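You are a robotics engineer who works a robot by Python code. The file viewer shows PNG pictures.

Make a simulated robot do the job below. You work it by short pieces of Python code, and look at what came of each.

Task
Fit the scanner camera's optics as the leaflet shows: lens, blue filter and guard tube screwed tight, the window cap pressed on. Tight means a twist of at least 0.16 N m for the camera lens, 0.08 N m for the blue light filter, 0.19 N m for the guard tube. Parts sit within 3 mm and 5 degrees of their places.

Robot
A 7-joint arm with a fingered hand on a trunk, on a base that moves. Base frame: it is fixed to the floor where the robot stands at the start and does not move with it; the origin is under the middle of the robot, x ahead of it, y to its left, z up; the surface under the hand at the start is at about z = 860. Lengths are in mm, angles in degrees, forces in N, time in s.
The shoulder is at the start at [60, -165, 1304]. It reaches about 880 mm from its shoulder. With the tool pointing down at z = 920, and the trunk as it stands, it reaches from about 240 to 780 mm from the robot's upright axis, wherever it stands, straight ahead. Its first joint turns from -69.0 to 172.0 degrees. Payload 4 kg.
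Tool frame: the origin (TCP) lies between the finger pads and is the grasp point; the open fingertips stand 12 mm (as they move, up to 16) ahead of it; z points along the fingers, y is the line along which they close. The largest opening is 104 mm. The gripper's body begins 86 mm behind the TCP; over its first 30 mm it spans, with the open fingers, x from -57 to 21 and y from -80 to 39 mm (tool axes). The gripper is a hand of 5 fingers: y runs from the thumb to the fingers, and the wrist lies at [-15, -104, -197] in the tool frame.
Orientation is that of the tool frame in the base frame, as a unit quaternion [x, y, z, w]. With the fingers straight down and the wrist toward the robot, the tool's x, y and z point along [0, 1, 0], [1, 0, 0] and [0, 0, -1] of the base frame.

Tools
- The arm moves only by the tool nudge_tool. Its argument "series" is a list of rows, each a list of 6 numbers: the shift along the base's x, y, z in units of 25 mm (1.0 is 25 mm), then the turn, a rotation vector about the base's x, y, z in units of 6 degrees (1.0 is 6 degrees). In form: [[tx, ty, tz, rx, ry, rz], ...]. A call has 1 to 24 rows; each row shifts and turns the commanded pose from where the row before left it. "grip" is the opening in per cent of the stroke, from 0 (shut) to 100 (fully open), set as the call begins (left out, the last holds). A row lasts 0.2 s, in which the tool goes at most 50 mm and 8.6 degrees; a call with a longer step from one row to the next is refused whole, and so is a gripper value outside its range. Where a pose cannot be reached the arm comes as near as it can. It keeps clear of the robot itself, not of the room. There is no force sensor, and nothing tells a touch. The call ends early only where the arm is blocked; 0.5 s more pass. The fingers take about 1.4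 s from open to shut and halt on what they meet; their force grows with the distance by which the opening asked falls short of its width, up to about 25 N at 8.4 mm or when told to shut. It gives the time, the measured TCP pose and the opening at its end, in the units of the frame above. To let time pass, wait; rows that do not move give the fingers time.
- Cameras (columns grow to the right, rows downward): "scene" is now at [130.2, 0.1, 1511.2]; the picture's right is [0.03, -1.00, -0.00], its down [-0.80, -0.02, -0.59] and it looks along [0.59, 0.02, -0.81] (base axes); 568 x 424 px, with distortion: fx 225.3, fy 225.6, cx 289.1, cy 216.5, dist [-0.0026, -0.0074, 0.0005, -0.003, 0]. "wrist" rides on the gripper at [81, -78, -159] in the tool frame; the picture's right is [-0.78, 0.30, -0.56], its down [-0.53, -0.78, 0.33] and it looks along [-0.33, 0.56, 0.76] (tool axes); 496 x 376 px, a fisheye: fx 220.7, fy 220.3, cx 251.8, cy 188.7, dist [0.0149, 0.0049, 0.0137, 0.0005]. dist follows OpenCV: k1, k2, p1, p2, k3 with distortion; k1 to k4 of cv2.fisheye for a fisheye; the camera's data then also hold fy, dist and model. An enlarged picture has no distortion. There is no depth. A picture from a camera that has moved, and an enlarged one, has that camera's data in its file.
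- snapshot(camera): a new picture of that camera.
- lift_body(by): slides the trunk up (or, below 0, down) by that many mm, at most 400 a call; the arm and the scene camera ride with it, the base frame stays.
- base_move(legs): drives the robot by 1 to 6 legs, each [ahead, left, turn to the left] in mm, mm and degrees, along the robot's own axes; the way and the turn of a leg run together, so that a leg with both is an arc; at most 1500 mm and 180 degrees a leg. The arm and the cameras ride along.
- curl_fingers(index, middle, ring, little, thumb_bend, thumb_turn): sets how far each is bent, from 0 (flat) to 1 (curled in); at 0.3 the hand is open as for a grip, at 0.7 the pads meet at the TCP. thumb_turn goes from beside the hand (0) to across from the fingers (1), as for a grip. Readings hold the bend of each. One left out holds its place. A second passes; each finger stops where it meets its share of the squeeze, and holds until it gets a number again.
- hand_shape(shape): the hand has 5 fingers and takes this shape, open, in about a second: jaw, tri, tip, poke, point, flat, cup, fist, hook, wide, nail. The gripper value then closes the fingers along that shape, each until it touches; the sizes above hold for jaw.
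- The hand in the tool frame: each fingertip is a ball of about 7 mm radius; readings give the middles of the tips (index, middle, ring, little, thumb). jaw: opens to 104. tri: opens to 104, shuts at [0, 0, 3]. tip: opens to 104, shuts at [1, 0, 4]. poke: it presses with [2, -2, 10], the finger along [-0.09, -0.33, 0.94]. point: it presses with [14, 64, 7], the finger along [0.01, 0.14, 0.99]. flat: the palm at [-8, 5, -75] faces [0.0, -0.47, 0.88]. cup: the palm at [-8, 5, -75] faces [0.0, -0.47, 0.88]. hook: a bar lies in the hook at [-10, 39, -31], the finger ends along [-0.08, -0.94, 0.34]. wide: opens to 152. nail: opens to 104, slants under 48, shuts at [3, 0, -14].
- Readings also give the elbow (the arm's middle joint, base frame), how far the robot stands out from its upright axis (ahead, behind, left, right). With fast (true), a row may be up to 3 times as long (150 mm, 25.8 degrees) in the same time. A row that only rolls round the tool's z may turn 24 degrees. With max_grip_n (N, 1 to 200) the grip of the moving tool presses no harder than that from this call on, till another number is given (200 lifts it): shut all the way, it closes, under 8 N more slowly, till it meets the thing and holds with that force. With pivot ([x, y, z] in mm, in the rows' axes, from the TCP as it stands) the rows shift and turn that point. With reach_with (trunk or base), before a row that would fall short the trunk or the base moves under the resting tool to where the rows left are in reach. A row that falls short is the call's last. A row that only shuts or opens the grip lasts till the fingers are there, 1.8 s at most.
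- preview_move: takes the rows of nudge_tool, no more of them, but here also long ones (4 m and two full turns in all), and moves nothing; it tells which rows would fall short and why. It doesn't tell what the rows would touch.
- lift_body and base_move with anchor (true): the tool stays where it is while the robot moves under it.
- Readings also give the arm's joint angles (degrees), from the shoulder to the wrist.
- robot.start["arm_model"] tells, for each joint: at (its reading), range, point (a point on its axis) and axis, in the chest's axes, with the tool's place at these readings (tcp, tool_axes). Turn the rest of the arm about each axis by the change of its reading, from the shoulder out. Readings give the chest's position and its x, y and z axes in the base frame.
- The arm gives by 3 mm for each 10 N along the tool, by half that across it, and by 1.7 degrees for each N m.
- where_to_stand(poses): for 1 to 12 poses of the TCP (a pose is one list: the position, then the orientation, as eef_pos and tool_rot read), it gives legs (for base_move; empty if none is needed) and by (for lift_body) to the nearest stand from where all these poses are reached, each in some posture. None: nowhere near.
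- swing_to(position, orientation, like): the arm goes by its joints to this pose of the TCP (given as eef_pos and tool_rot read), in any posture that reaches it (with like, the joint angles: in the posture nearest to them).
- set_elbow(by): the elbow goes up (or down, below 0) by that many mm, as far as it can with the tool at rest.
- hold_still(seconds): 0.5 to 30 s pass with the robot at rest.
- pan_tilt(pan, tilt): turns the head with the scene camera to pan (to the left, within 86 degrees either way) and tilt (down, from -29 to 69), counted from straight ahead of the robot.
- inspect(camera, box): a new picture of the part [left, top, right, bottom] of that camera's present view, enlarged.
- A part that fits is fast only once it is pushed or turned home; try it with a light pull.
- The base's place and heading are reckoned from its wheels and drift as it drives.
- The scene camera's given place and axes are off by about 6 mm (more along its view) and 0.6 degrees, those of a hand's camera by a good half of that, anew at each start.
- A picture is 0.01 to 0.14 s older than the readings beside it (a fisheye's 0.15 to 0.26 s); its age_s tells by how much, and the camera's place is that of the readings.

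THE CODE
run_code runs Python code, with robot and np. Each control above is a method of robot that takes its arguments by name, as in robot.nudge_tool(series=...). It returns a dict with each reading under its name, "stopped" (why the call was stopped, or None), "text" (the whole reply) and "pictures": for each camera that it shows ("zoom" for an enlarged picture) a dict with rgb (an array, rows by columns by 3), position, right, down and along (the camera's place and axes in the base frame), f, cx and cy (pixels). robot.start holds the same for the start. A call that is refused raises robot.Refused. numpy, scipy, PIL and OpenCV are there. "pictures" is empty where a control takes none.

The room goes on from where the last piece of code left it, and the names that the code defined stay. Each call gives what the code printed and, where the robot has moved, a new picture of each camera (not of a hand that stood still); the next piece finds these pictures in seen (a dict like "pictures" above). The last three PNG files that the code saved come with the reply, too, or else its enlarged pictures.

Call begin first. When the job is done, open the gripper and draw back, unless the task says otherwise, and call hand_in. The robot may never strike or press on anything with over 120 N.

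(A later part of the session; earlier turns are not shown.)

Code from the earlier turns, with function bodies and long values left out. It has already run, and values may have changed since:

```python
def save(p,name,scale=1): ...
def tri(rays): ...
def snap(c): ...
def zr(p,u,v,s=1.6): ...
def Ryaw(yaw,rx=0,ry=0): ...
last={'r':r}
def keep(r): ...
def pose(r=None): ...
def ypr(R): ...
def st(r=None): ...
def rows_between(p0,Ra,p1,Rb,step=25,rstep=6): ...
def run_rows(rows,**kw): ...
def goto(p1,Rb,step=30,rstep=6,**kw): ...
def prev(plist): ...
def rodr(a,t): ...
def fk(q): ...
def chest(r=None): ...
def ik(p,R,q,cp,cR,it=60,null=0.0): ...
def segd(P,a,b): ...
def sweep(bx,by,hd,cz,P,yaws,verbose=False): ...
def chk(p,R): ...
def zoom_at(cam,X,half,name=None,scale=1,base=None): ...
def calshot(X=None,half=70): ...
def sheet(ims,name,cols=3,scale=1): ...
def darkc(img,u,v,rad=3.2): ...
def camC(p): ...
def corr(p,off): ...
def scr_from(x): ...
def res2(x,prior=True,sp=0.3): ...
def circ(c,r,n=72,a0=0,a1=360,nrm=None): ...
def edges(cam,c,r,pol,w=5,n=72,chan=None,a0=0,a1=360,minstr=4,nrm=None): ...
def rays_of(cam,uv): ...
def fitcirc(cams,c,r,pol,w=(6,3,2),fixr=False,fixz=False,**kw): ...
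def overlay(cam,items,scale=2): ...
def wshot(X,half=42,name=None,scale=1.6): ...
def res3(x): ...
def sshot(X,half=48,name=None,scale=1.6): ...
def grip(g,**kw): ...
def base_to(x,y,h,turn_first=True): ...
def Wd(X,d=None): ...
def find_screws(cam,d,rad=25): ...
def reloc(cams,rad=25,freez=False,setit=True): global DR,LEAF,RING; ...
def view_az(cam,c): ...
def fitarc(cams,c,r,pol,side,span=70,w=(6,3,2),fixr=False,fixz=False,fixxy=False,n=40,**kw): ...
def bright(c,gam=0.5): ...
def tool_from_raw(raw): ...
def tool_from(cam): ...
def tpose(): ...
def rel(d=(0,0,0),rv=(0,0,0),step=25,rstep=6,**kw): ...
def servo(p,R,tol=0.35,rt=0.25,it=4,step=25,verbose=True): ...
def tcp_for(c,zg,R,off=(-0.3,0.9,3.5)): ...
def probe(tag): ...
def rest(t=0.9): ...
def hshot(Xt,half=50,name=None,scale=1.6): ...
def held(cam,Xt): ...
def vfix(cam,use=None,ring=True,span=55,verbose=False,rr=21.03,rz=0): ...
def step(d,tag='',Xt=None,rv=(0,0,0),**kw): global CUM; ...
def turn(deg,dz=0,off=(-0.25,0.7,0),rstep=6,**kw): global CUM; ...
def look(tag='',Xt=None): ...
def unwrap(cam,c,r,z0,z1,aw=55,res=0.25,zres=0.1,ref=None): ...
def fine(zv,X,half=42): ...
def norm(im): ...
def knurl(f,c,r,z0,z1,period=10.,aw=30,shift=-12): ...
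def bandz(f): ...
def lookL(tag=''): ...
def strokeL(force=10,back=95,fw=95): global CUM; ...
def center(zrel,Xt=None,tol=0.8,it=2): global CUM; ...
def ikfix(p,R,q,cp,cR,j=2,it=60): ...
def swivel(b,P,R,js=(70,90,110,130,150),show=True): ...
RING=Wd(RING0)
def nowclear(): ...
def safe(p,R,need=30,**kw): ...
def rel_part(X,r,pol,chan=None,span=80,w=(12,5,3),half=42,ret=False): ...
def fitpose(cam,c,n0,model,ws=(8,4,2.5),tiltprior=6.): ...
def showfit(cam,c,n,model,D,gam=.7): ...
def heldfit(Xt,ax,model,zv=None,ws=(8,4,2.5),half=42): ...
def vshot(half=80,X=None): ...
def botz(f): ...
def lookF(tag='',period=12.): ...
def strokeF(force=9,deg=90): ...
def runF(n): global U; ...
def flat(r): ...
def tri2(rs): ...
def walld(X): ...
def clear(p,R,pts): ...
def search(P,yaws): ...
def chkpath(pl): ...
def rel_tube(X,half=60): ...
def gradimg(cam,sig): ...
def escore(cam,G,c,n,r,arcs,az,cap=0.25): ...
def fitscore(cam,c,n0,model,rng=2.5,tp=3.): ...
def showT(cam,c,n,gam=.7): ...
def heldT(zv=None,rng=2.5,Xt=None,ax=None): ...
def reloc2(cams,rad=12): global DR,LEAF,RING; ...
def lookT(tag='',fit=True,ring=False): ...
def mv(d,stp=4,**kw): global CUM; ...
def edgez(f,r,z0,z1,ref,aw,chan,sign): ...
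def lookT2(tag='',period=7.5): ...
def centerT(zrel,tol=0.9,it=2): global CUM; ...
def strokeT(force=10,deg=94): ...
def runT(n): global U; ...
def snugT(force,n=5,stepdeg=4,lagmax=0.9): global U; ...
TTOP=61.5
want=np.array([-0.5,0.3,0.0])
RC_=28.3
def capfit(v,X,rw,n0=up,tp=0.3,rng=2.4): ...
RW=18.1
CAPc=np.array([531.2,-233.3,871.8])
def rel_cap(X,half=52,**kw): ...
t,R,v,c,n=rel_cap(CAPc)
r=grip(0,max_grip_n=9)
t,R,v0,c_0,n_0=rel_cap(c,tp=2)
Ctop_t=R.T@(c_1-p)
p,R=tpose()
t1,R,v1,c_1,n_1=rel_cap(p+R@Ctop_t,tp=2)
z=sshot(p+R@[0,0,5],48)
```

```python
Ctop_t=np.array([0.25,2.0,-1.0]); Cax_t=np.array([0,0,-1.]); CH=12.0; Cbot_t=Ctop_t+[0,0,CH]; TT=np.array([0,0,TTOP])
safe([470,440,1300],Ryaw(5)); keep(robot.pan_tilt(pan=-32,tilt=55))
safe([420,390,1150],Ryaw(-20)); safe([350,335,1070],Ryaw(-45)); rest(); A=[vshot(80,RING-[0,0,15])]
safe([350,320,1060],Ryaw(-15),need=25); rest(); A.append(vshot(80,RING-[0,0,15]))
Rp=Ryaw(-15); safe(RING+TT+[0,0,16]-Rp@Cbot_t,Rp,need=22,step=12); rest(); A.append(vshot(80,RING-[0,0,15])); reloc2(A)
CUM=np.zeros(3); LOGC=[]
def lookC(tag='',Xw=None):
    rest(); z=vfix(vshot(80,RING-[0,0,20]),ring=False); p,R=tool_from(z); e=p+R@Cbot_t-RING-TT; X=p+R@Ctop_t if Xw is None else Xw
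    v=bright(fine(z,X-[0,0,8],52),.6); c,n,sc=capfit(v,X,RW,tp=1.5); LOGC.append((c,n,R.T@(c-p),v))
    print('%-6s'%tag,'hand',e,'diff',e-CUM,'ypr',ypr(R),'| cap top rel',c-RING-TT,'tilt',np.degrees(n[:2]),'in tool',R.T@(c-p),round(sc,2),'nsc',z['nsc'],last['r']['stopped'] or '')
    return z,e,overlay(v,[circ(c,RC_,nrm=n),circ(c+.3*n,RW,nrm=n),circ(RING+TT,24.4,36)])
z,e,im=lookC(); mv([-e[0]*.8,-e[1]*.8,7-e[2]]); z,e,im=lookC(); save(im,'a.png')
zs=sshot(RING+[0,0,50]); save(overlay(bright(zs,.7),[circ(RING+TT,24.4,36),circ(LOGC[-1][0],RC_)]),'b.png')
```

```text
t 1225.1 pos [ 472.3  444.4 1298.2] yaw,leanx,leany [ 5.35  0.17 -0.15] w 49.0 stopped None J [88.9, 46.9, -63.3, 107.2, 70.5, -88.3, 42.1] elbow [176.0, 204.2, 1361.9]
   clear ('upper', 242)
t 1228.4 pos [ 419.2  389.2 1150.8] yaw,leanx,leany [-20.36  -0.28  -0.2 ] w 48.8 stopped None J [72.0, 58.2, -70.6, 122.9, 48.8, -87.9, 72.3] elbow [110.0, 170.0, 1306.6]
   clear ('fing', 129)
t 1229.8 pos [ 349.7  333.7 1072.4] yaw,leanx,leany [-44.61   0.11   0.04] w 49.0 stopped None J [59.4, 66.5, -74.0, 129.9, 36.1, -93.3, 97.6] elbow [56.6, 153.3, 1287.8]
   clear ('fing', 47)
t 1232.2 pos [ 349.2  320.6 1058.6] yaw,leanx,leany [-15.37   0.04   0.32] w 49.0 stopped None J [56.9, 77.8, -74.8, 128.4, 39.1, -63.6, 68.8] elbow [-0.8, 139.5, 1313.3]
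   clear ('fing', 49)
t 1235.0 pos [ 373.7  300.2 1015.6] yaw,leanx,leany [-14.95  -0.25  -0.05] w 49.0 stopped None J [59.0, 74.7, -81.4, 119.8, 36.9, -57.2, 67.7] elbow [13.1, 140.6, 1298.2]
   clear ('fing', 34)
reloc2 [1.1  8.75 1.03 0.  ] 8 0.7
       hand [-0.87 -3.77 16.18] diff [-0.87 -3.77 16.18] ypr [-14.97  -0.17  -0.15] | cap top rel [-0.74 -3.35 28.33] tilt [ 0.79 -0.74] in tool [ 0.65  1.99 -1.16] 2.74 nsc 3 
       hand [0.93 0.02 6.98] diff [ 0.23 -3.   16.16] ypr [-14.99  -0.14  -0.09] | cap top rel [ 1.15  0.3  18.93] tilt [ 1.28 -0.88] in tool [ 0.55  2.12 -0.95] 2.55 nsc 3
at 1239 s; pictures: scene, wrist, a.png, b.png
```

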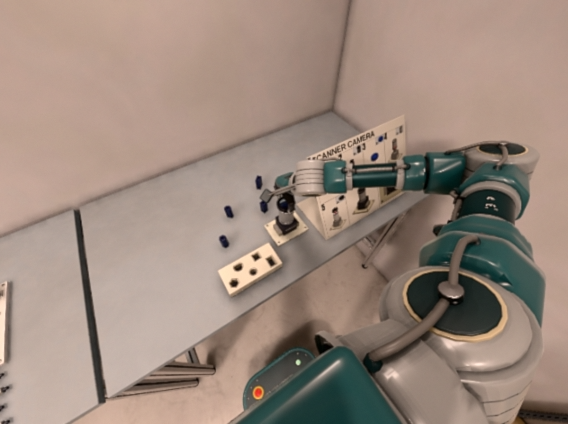

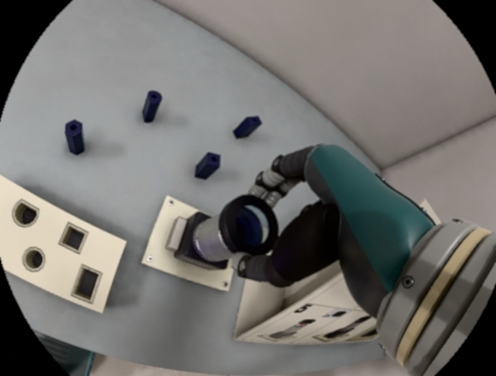

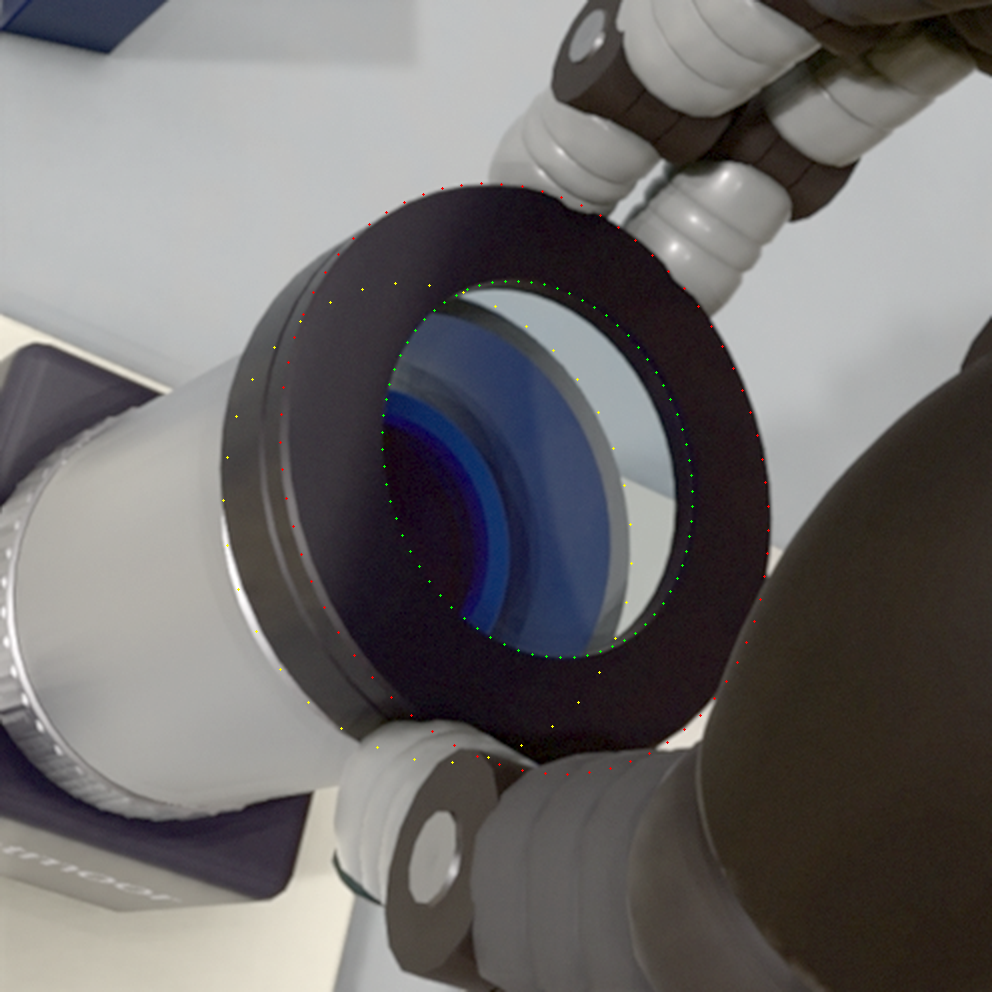

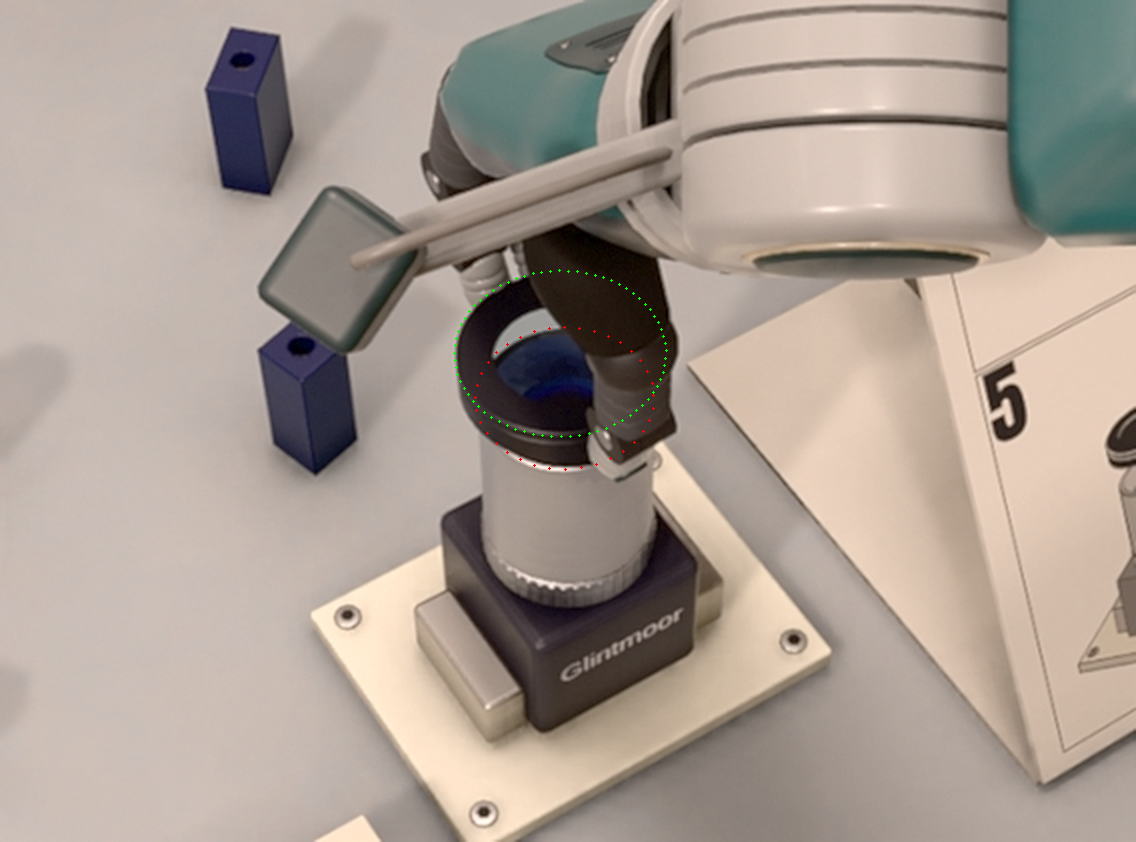

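```python
Ctop_t=np.array([0.55,2.05,-1.0]); Cbot_t=Ctop_t+[0,0,CH]; e=held(z,Cbot_t)-RING-TT
mv([-e[0]*.8,-e[1]*.8,3.5-e[2]]); z,e,im=lookC()
for dz in (-2,-1.5,-1.5,-1.5):
    mv([-e[0]*.6,-e[1]*.6,dz] if e[2]>0.5 else [0,0,dz]); z,e,im=lookC()
    if (e-CUM)[2]>18.3: break
save(im,'a.png')
zs=sshot(RING+[0,0,50]); save(overlay(bright(zs,.7),[circ(RING+TT,24.4,36),circ(LOGC[-1][0],RC_)]),'b.png')
```

```text
hand [-0.11 -0.4   3.29] diff [ 0.03 -3.18 15.95] ypr [-15.04  -0.21  -0.17] | cap top rel [-0.06 -0.45 15.24] tilt [ 1.12 -0.68] in tool [ 0.47  2.08 -0.94] 2.62 nsc 3 
       hand [-0.01  0.33  1.67] diff [ 0.07 -2.69 16.33] ypr [-15.01  -0.25  -0.12] | cap top rel [ 0.05  0.31 13.63] tilt [ 1.28 -0.69] in tool [ 0.51  2.07 -0.96] 2.6 nsc 3 
       hand [ 0.62  0.45 -0.11] diff [ 0.69 -2.38 16.05] ypr [-15.    -0.19  -0.13] | cap top rel [ 0.53 -0.03 11.73] tilt [ 0.87 -2.02] in tool [ 0.03  2.05 -0.84] 2.55 nsc 3 
       hand [ 0.74  0.51 -1.58] diff [ 0.81 -2.32 16.08] ypr [-15.01  -0.16  -0.16] | cap top rel [ 0.69 -0.01 10.2 ] tilt [ 1.27 -1.12] in tool [-0.    2.11 -0.78] 2.55 nsc 3 
       hand [-0.12 -0.45 -2.95] diff [-0.04 -3.28 16.21] ypr [-15.02  -0.16  -0.24] | cap top rel [-0.12 -0.36  9.21] tilt [ 1.01 -0.77] in tool [ 0.58  2.01 -1.16] 2.53 nsc 3
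at 1246 s; pictures: scene, wrist, a.png, b.png
```

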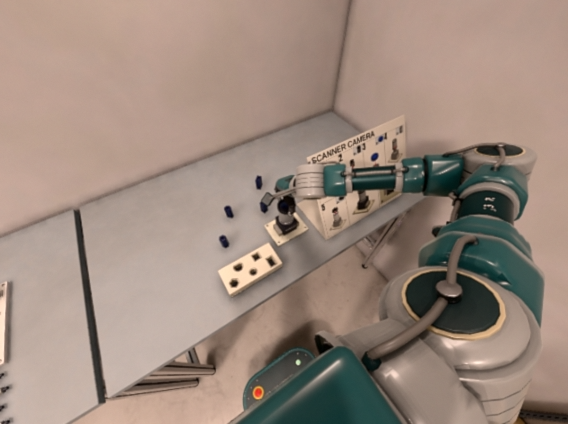

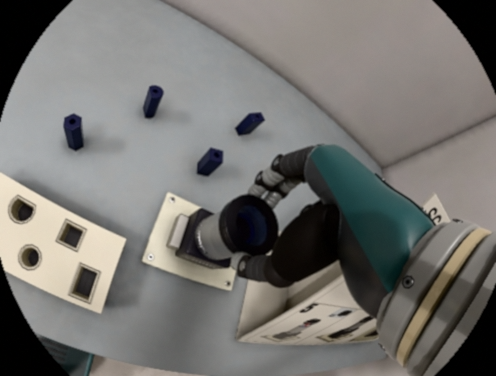

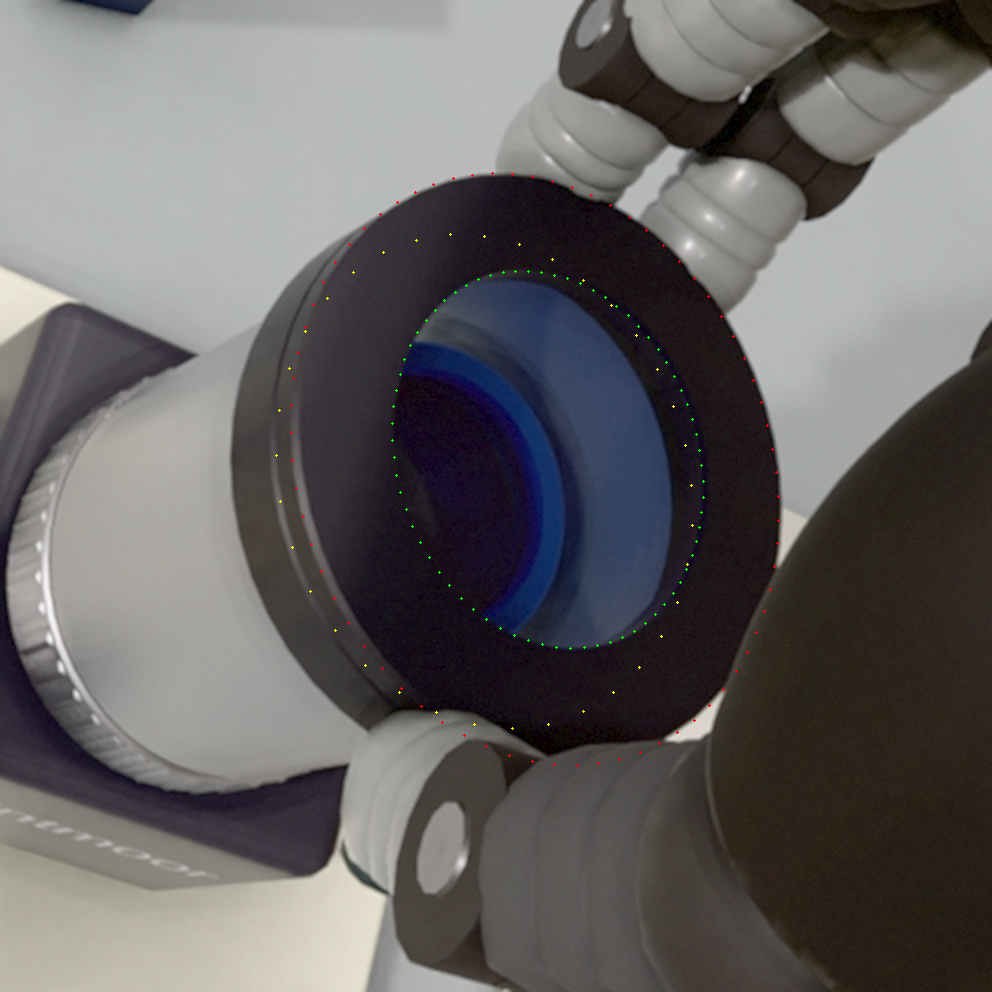

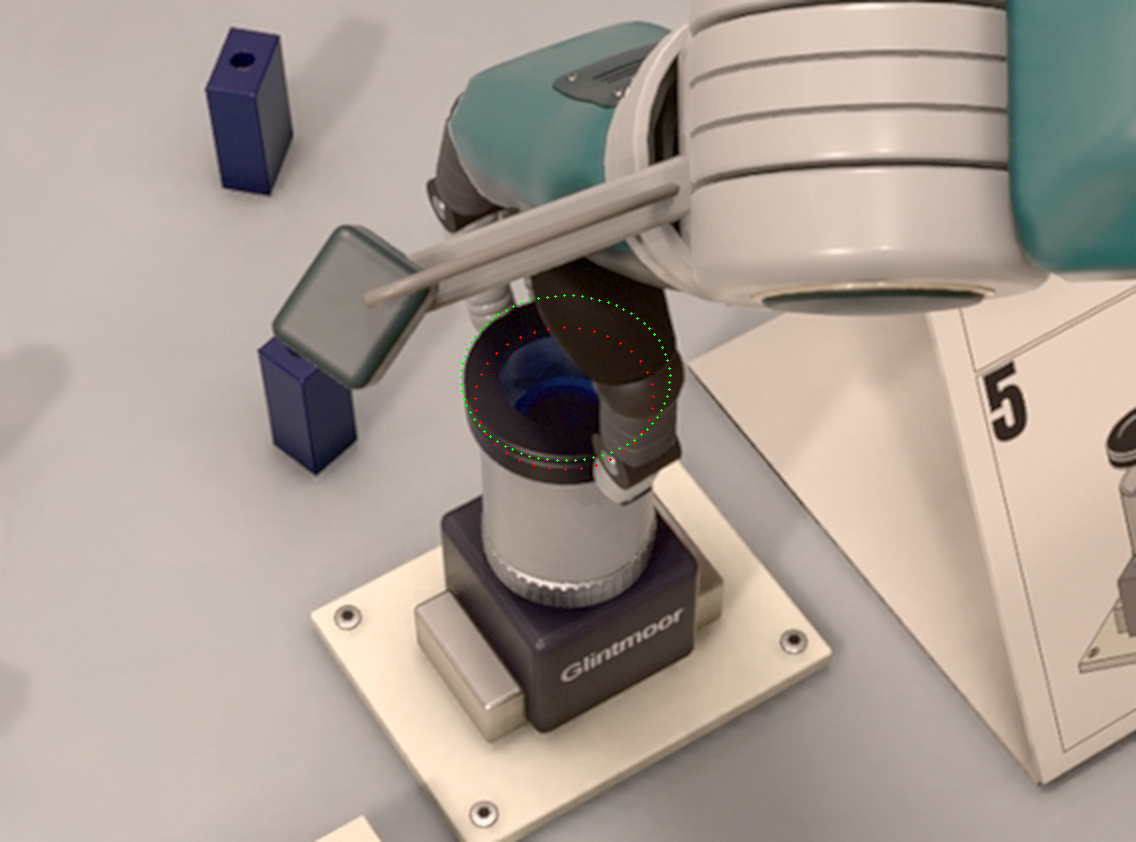

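```python
import inspect as _i
print(RING, TT, Ctop_t, Cbot_t, CUM)
z,e,im=lookC()
```

```text
[377.7  303.85 928.5 ] [ 0.   0.  61.5] [ 0.55  2.05 -1.  ] [ 0.55  2.05 11.  ] [ -0.07   2.83 -19.16]
       hand [-0.17 -0.41 -3.05] diff [-0.09 -3.23 16.1 ] ypr [-15.03  -0.16  -0.23] | cap top rel [-0.08 -0.42  8.99] tilt [ 1.04 -0.86] in tool [ 0.51  2.11 -1.04] 2.54 nsc 3
at 1247 s; pictures: scene, wrist, 2476_zoom.png, 2478_zoom.png
```

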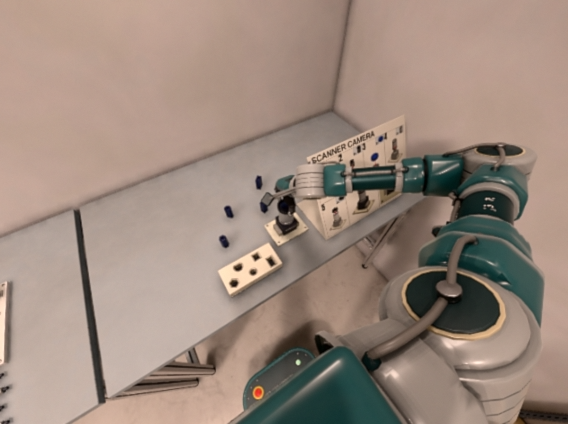

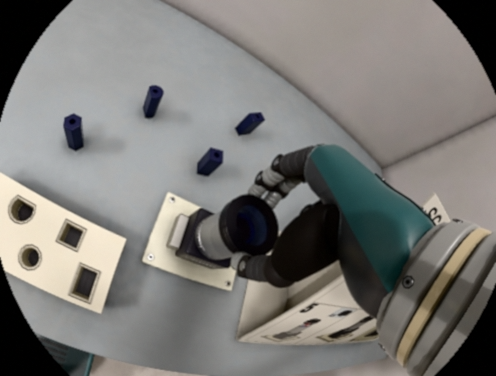

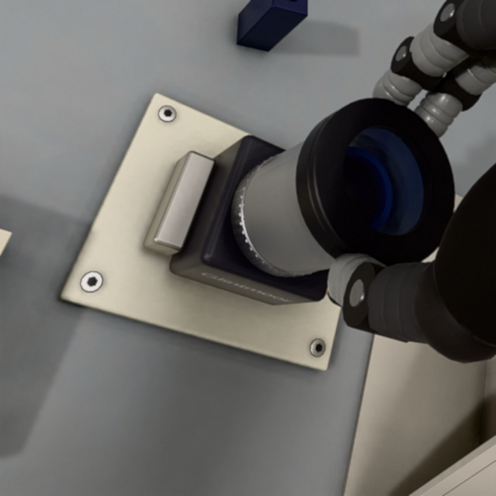

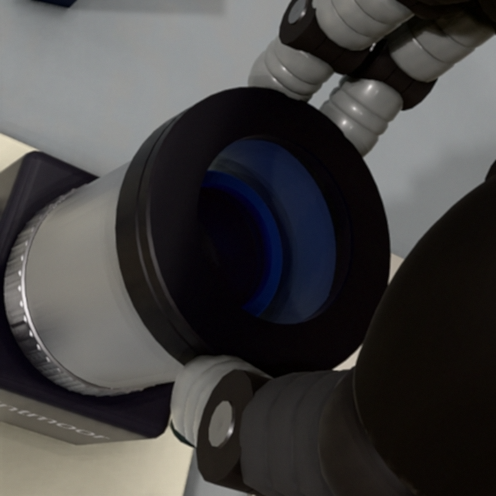

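```python
ims=[]
for k in range(3):
    mv([0,0,-1.5]); z,e,im=lookC('d%d'%k); ims.append(im)
    if (e-CUM)[2]>17.6: break
sheet(ims,'capdown.png') if 'name' not in _i.signature(sheet).parameters else sheet(ims,name='capdown.png')
```

```text
d0     hand [-0.18 -0.31 -4.48] diff [-0.1  -3.14 16.18] ypr [-14.98  -0.09  -0.11] | cap top rel [-0.11 -0.71  7.36] tilt [ 1.08 -1.07] in tool [ 0.15  2.21 -0.83] 2.5 nsc 3 
d1     hand [ 0.17 -0.84 -6.27] diff [ 0.24 -3.66 15.88] ypr [-15.03  -0.25  -0.16] | cap top rel [ 0.04 -1.09  5.77] tilt [ 0.8  -1.87] in tool [ 0.22  1.95 -1.04] 2.5 nsc 3 
d2     hand [ 0.28 -0.34 -7.93] diff [ 0.35 -3.16 15.73] ypr [-15.    -0.16  -0.11] | cap top rel [-0.03 -0.74  4.04] tilt [ 0.45 -0.67] in tool [ 0.05  1.83 -0.96] 2.5 nsc 3
at 1252 s; pictures: scene, wrist
```

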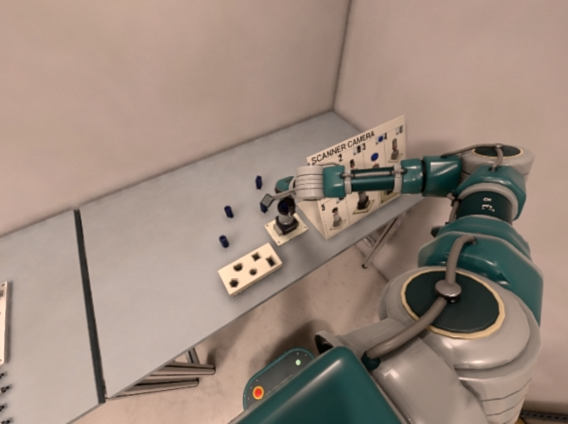

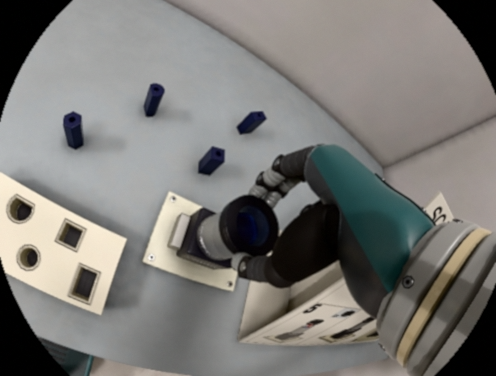

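```python
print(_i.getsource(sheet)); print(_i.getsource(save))
ims=[]
for k in range(3):
    mv([0,0,-1.0]); z,e,im=lookC('e%d'%k); ims.append(im)
    if (e-CUM)[2]>17.4: break
save(sheet(ims),'capdown.png')
```

```text
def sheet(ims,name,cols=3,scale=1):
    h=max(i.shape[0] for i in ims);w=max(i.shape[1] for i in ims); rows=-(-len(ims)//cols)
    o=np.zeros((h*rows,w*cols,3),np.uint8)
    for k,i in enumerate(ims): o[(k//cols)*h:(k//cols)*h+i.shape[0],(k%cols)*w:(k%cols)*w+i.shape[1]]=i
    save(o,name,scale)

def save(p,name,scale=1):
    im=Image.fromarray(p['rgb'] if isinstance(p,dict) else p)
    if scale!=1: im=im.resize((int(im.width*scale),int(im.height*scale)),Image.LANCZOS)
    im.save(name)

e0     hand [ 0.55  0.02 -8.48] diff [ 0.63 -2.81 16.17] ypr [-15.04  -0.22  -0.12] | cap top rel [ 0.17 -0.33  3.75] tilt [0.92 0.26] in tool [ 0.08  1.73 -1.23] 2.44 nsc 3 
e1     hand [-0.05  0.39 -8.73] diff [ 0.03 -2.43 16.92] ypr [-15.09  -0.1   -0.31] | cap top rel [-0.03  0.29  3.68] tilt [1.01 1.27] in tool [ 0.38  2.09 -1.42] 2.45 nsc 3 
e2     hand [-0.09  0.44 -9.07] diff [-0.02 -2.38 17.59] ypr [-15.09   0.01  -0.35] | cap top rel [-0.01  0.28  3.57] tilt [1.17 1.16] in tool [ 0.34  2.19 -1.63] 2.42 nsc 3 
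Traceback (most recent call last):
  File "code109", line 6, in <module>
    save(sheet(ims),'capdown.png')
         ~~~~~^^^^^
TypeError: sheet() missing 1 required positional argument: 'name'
at 1256 s; pictures: scene, wrist, 2510_zoom.png, 2514_zoom.png, 2516_zoom.png
```

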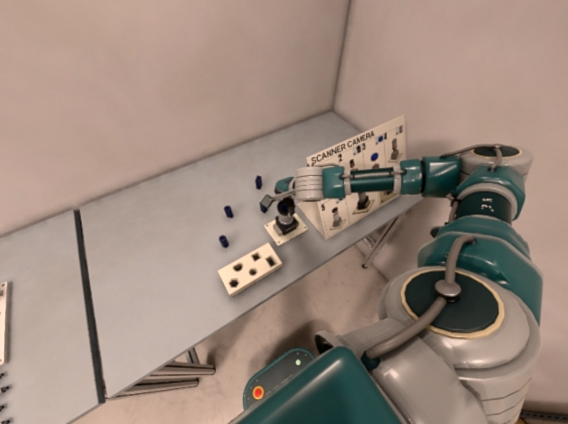

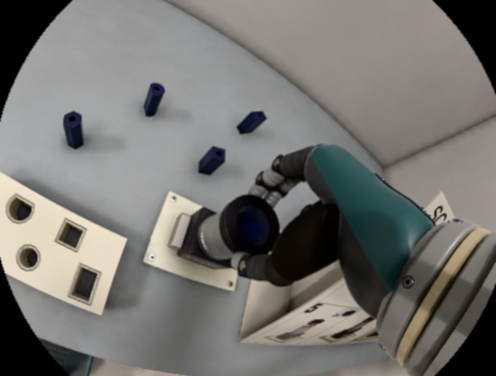

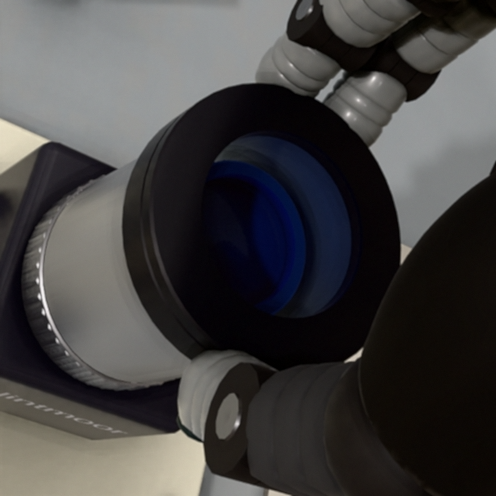

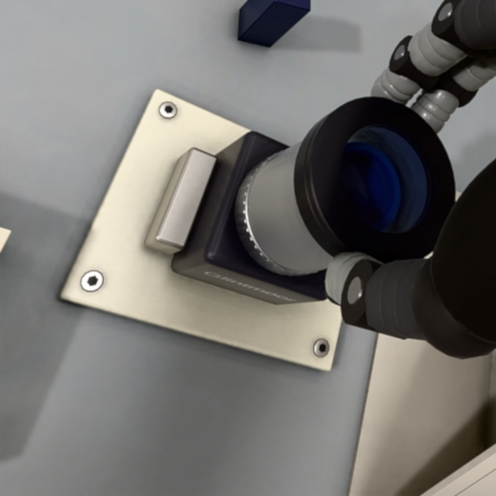

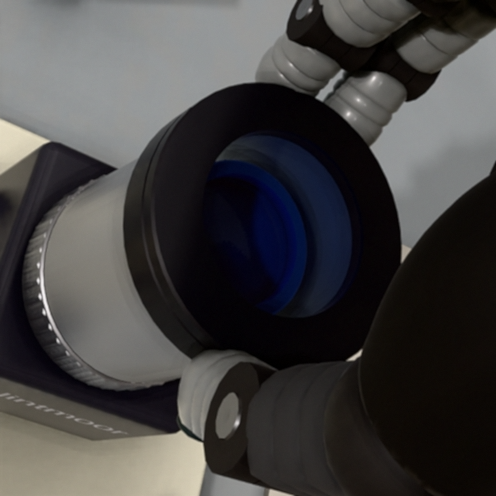

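```python
mv([0,0,1.0]); grip(75); st()
z,e,im1=lookC('open',Xw=RING+TT+[0,0,3.5])
mv([0,0,22]); 
z,e,im2=lookC('up',Xw=RING+TT+[0,0,3.5]); st()
print({k:v for k,v in last['r'].items() if k not in ('pictures','text')})
sheet([im1,im2],'capfree.png',cols=2)
```

```text
t 1258.0 pos [375.3 303.9 990.9] yaw,leanx,leany [-15.11  -0.25  -0.05] w 80.2 stopped None J [56.1, 72.6, -82.1, 117.8, 32.8, -55.7, 70.2] elbow [21.2, 143.5, 1288.9]
open   hand [-0.15  1.07 -9.9 ] diff [-0.07 -1.75 15.75] ypr [-14.98  -0.17  -0.1 ] | cap top rel [-0.19 -0.42  1.97] tilt [ 0.38 -1.32] in tool [-0.93  2.37 -0.87] 2.38 nsc 2 
up     hand [-0.02  1.01 13.04] diff [ 0.06 -1.81 16.7 ] ypr [-14.95  -0.27  -0.1 ] | cap top rel [-0.24 -0.2   2.81] tilt [ 0.79 -1.41] in tool [-0.65  2.18 21.23] 2.31 nsc 3 
t 1261.4 pos [ 376.3  304.6 1014.7] yaw,leanx,leany [-15.11  -0.18  -0.14] w 80.2 stopped None J [58.0, 73.9, -80.6, 119.7, 36.1, -57.8, 68.3] elbow [15.9, 141.5, 1297.7]
{'stopped': None, 'time': 1261.4, 'eef_pos': [376.3, 304.6, 1014.7], 'tool_rot': [0.794, 0.608, -0.002, 0.0], 'gripper_width': 80.2, 'shape': 'tri', 'bend': [0.4, 0.4, 0.95, 0.96, 0.39, 0.99], 'fingertips': [[8.8, 46.7, 3.3], [-9.4, 45.7, 3.8], [-25.3, -7.2, -55.7], [-36.5, -8.9, -62.0], [0.2, -47.2, 2.7]], 'joint angles': [58.0, 73.9, -80.6, 119.7, 36.1, -57.8, 68.3], 'elbow': [15.9, 141.5, 1297.7], 'trunk travel left (down, up)': [-852.0, 58.0], 'robot x, y, heading': [-58.8, 646.6, -8.5], 'stands out': [560.0, 240.0, 240.0, 561.0], 'chest position': [-63.9, 642.3, 1354.4], 'chest axes': [[0.9888, -0.1495, -0.0017], [0.1495, 0.9888, 0.0035], [0.0012, -0.0037, 1.0]], 'head pan, tilt': [-31.9, 54.9]}
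at 1261 s; pictures: scene, wrist, capfree.png
```

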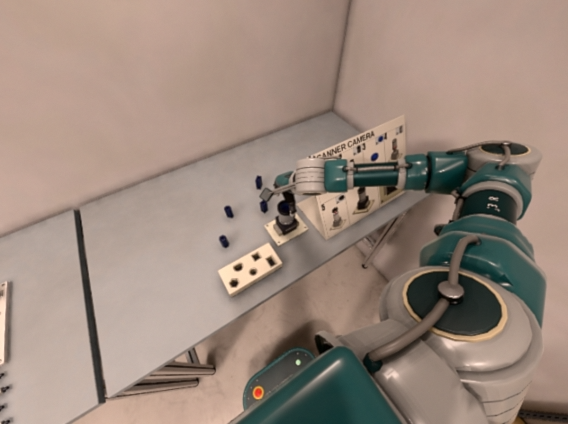

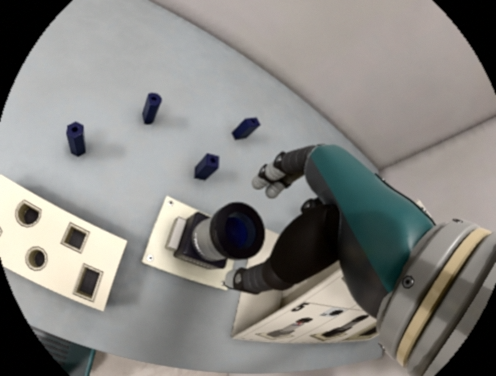

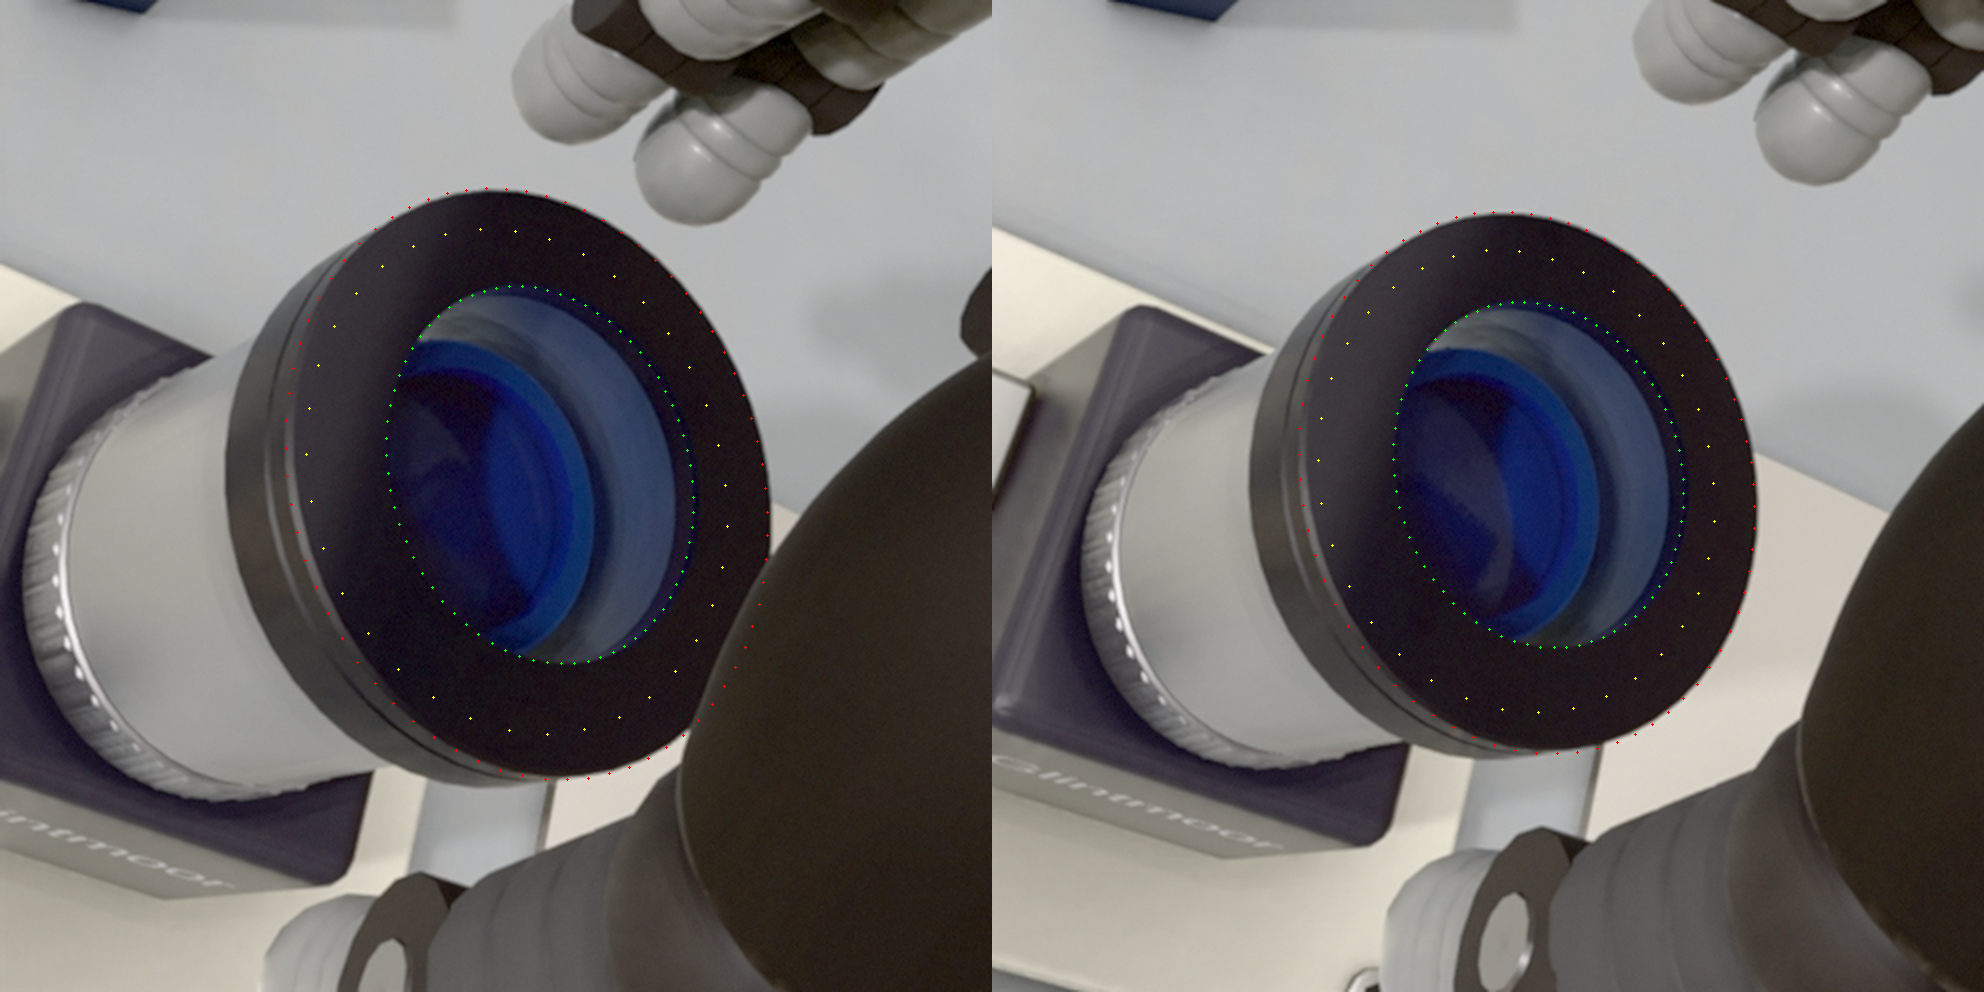

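```python
grip(28,max_grip_n=25); print(last['r']['fingertips'],last['r']['gripper_width'])
mv([2.1,-1.0,-5]); 
z,e,im1=lookC('pre',Xw=RING+TT+[0,0,3.2]); st(); print(last['r']['fingertips'])
sheet([im1],'cappre.png',cols=1)
```

```text
[[8.6, 20.8, 4.0], [-9.3, 21.6, 4.1], [-24.2, -7.2, -54.1], [-36.0, -8.8, -62.3], [-0.1, -21.4, 3.0]] 27.8
pre    hand [2.31 0.29 8.18] diff [ 0.29 -1.53 16.83] ypr [-15.    -0.12  -0.1 ] | cap top rel [-0.81  0.34  3.42] tilt [ 0.92 -1.63] in tool [-0.2  -0.97 15.76] 2.1 nsc 3 
t 1264.7 pos [ 377.9  303.9 1009. ] yaw,leanx,leany [-15.11  -0.25  -0.05] w 27.8 stopped None J [57.7, 73.3, -80.7, 118.8, 35.7, -57.3, 68.3] elbow [18.9, 142.9, 1292.9]
[[8.6, 20.8, 4.0], [-9.3, 21.6, 4.1], [-24.2, -7.2, -54.1], [-36.0, -8.8, -62.3], [-0.1, -21.4, 3.0]]
at 1265 s; pictures: scene, wrist, cappre.png
```

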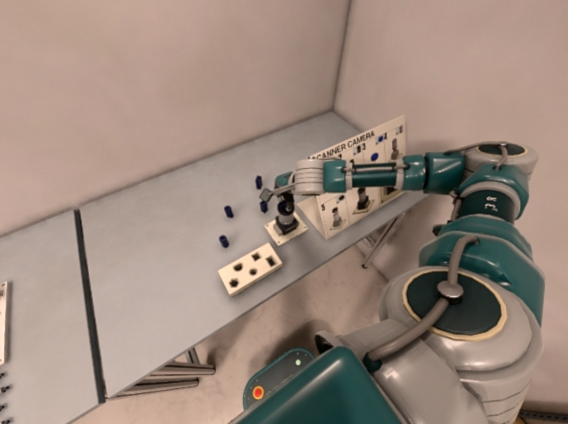

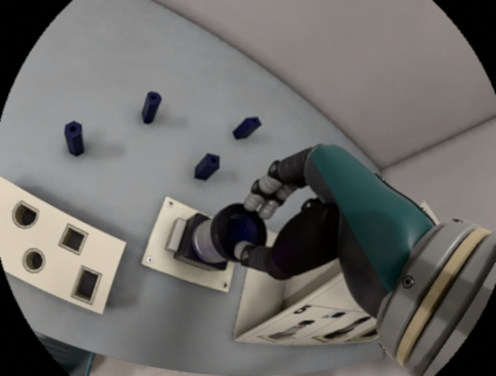

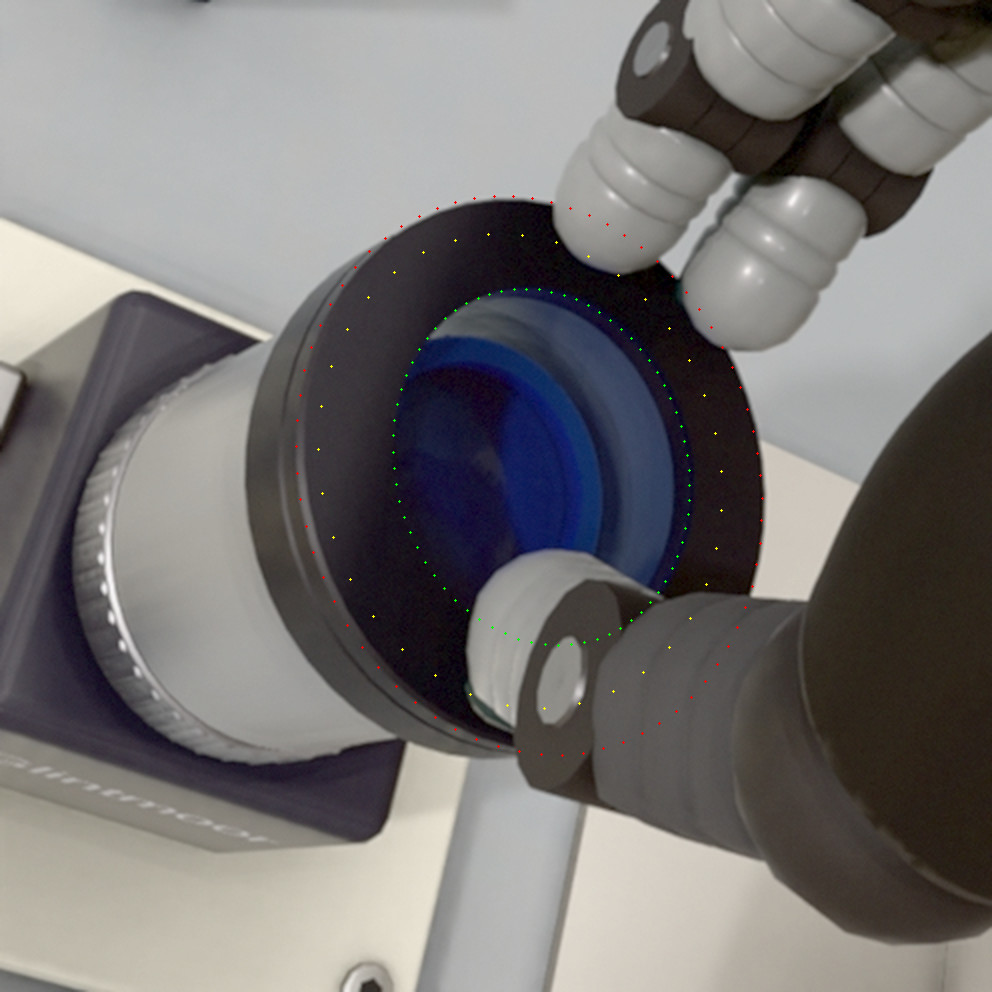

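```python
ims=[]
for k,d in enumerate([5,2.5,2.5]):
    mv([0,0,-d],stp=2.5); z,e,im=lookC('p%d'%k,Xw=RING+TT+[0,0,3.2]); ims.append(im); print('     ',last['r']['fingertips'],last['r']['gripper_width'],last['r']['eef_pos'])
sheet(ims,'cappress.png',cols=3,scale=.66)
```

```text
p0     hand [1.95 0.49 3.1 ] diff [-0.08 -1.33 16.75] ypr [-14.97  -0.07  -0.09] | cap top rel [-0.38 -0.29  2.24] tilt [ 0.17 -1.01] in tool [-0.8   0.01 11.87] 2.12 nsc 3 
      [[8.6, 20.8, 4.0], [-8.7, 21.4, 3.3], [-24.2, -7.2, -54.1], [-36.0, -8.8, -62.3], [0.3, -23.9, 2.2]] 31.7 [377.7, 304.8, 1004.6]
p1     hand [2.16 0.11 2.92] diff [ 0.13 -1.71 19.08] ypr [-14.99  -0.18  -0.03] | cap top rel [ 0.09 -0.59  1.81] tilt [ 0.51 -0.95] in tool [-0.66  0.23 12.12] 2.11 nsc 3 
      [[9.1, 22.6, 2.4], [-8.7, 21.4, 3.3], [-24.2, -7.2, -54.1], [-36.0, -8.8, -62.3], [-0.2, -22.6, 1.9]] 32.7 [377.8, 303.4, 1002.8]
p2     hand [ 3.58 -0.21  3.44] diff [ 1.56 -2.03 22.09] ypr [-15.01   0.07  -0.06] | cap top rel [ 0.38 -0.9   1.46] tilt [ 0.41 -0.57] in tool [-0.94 -0.87 12.97] 2.08 nsc 3 
      [[8.7, 21.8, 4.0], [-9.5, 21.7, 3.7], [-25.0, -6.6, -55.1], [-35.9, -8.9, -62.6], [-0.3, -21.4, 2.8]] 27.9 [379.0, 303.7, 1004.8]
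at 1270 s; pictures: scene, wrist, cappress.png
```

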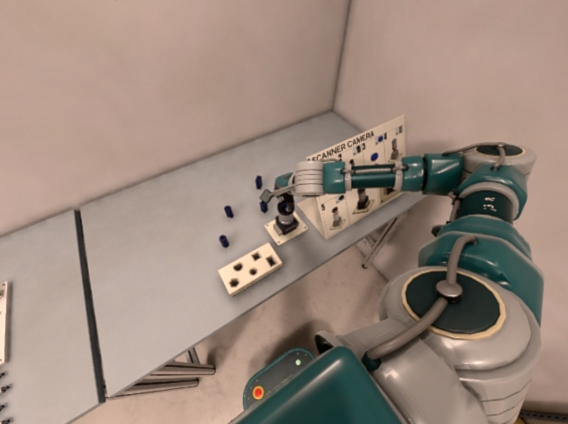

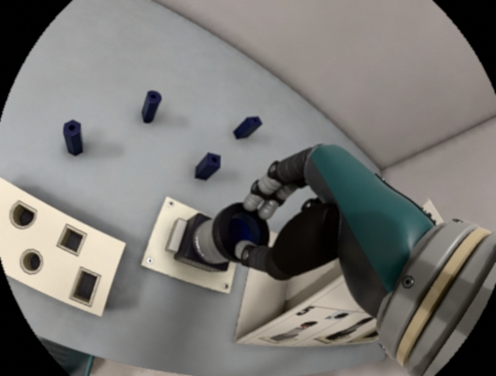

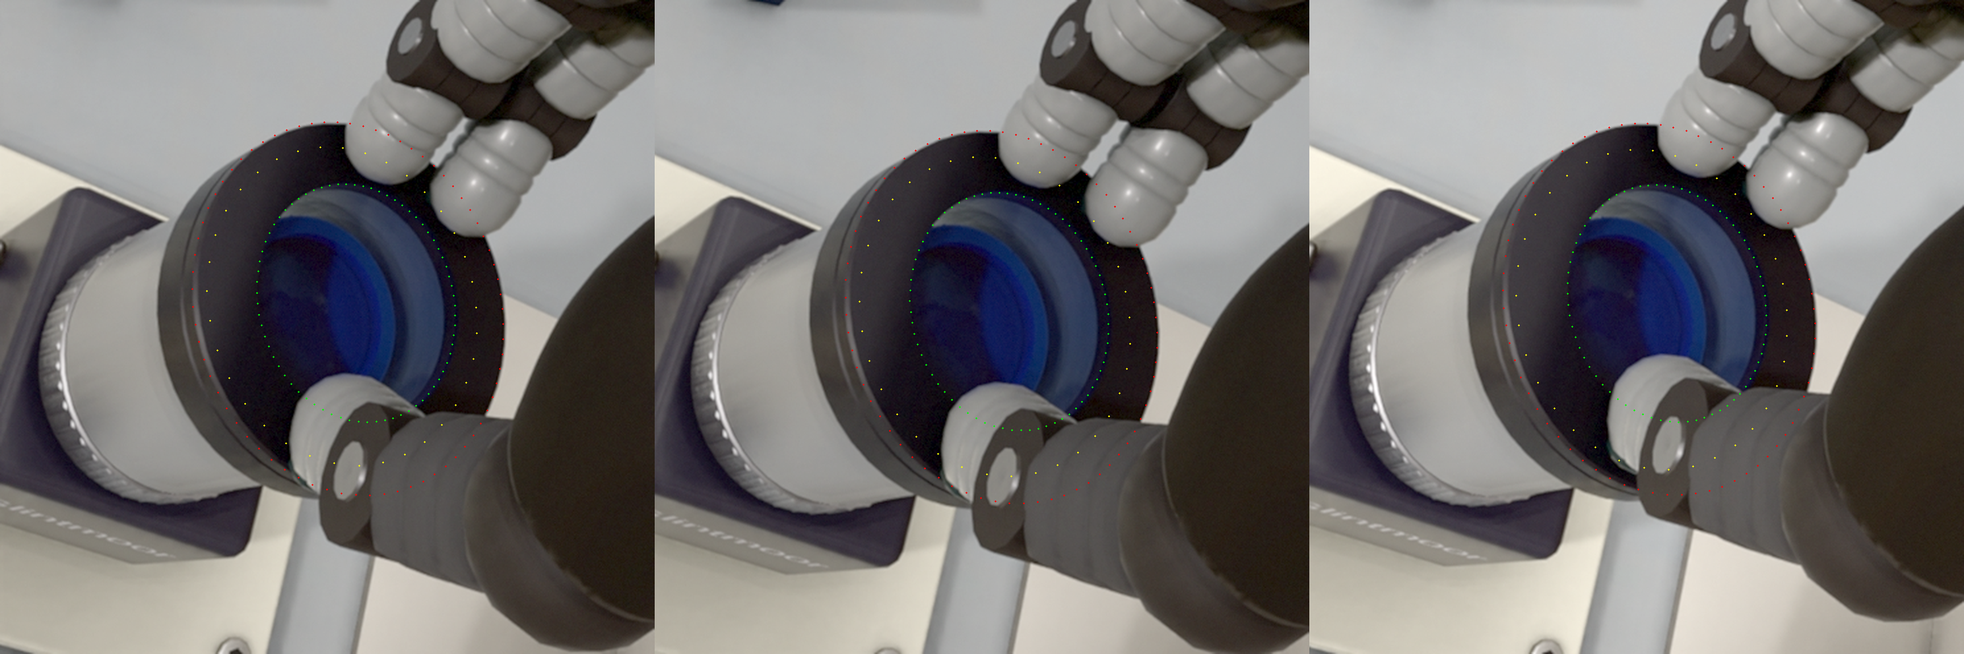

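```python
print(last.keys())
mv([0,0,9.6]); print(last['r']['text'][:600]); grip(75)
z,e,im2=lookC('up',Xw=RING+TT+[0,0,2.5]); st()
z,e,im3=lookC('up',Xw=RING+TT+[0,0,2.5])
sheet([im2],'capfree.png',cols=1)
```

```text
dict_keys(['r'])
time: 1270.6
eef_pos: [377.8, 303.5, 1009.5]
tool_rot: [0.794, 0.608, -0.002, 0.0]
gripper_width: 30.0
shape: tri
bend: [0.59, 0.59, 0.95, 0.96, 0.59, 1.0]
fingertips: [[8.7, 21.8, 4.0], [-9.5, 21.7, 3.7], [-25.0, -6.6, -55.1], [-35.9, -8.9, -62.6], [0.0, -22.5, 2.5]]
joint angles: [57.4, 73.4, -80.4, 119.0, 35.8, -57.4, 68.2]
elbow: [17.8, 142.6, 1296.4]
joints allow a turn about the tool's z of: [120.0, -210.0]
trunk travel left (down, up): [-852.0, 58.0]
robot x, y, heading: [-58.8, 646.6, -8.5]
stands out: [549.0, 240.0, 240.0, 560.0]
chest position: [-63.3, 643.4, 1353.9]
chest axes: [[0.
up     hand [2.   0.36 8.9 ] diff [-0.03 -1.46 17.95] ypr [-14.99  -0.23  -0.15] | cap top rel [-0.1  -0.4   2.06] tilt [ 0.89 -1.13] in tool [-0.71  0.24 17.85] 2.38 nsc 3 
t 1272.5 pos [ 377.9  303.8 1009.4] yaw,leanx,leany [-15.11  -0.34  -0.12] w 79.7 stopped None J [57.4, 73.4, -80.4, 119.0, 35.8, -57.4, 68.2] elbow [17.8, 142.6, 1296.4]
up     hand [1.98 0.36 8.89] diff [-0.05 -1.47 17.94] ypr [-14.99  -0.23  -0.15] | cap top rel [-0.14 -0.45  1.91] tilt [ 0.3  -0.95] in tool [-0.75  0.23 17.98] 2.38 nsc 3
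at 1273 s; pictures: scene, wrist, capfree.png
```

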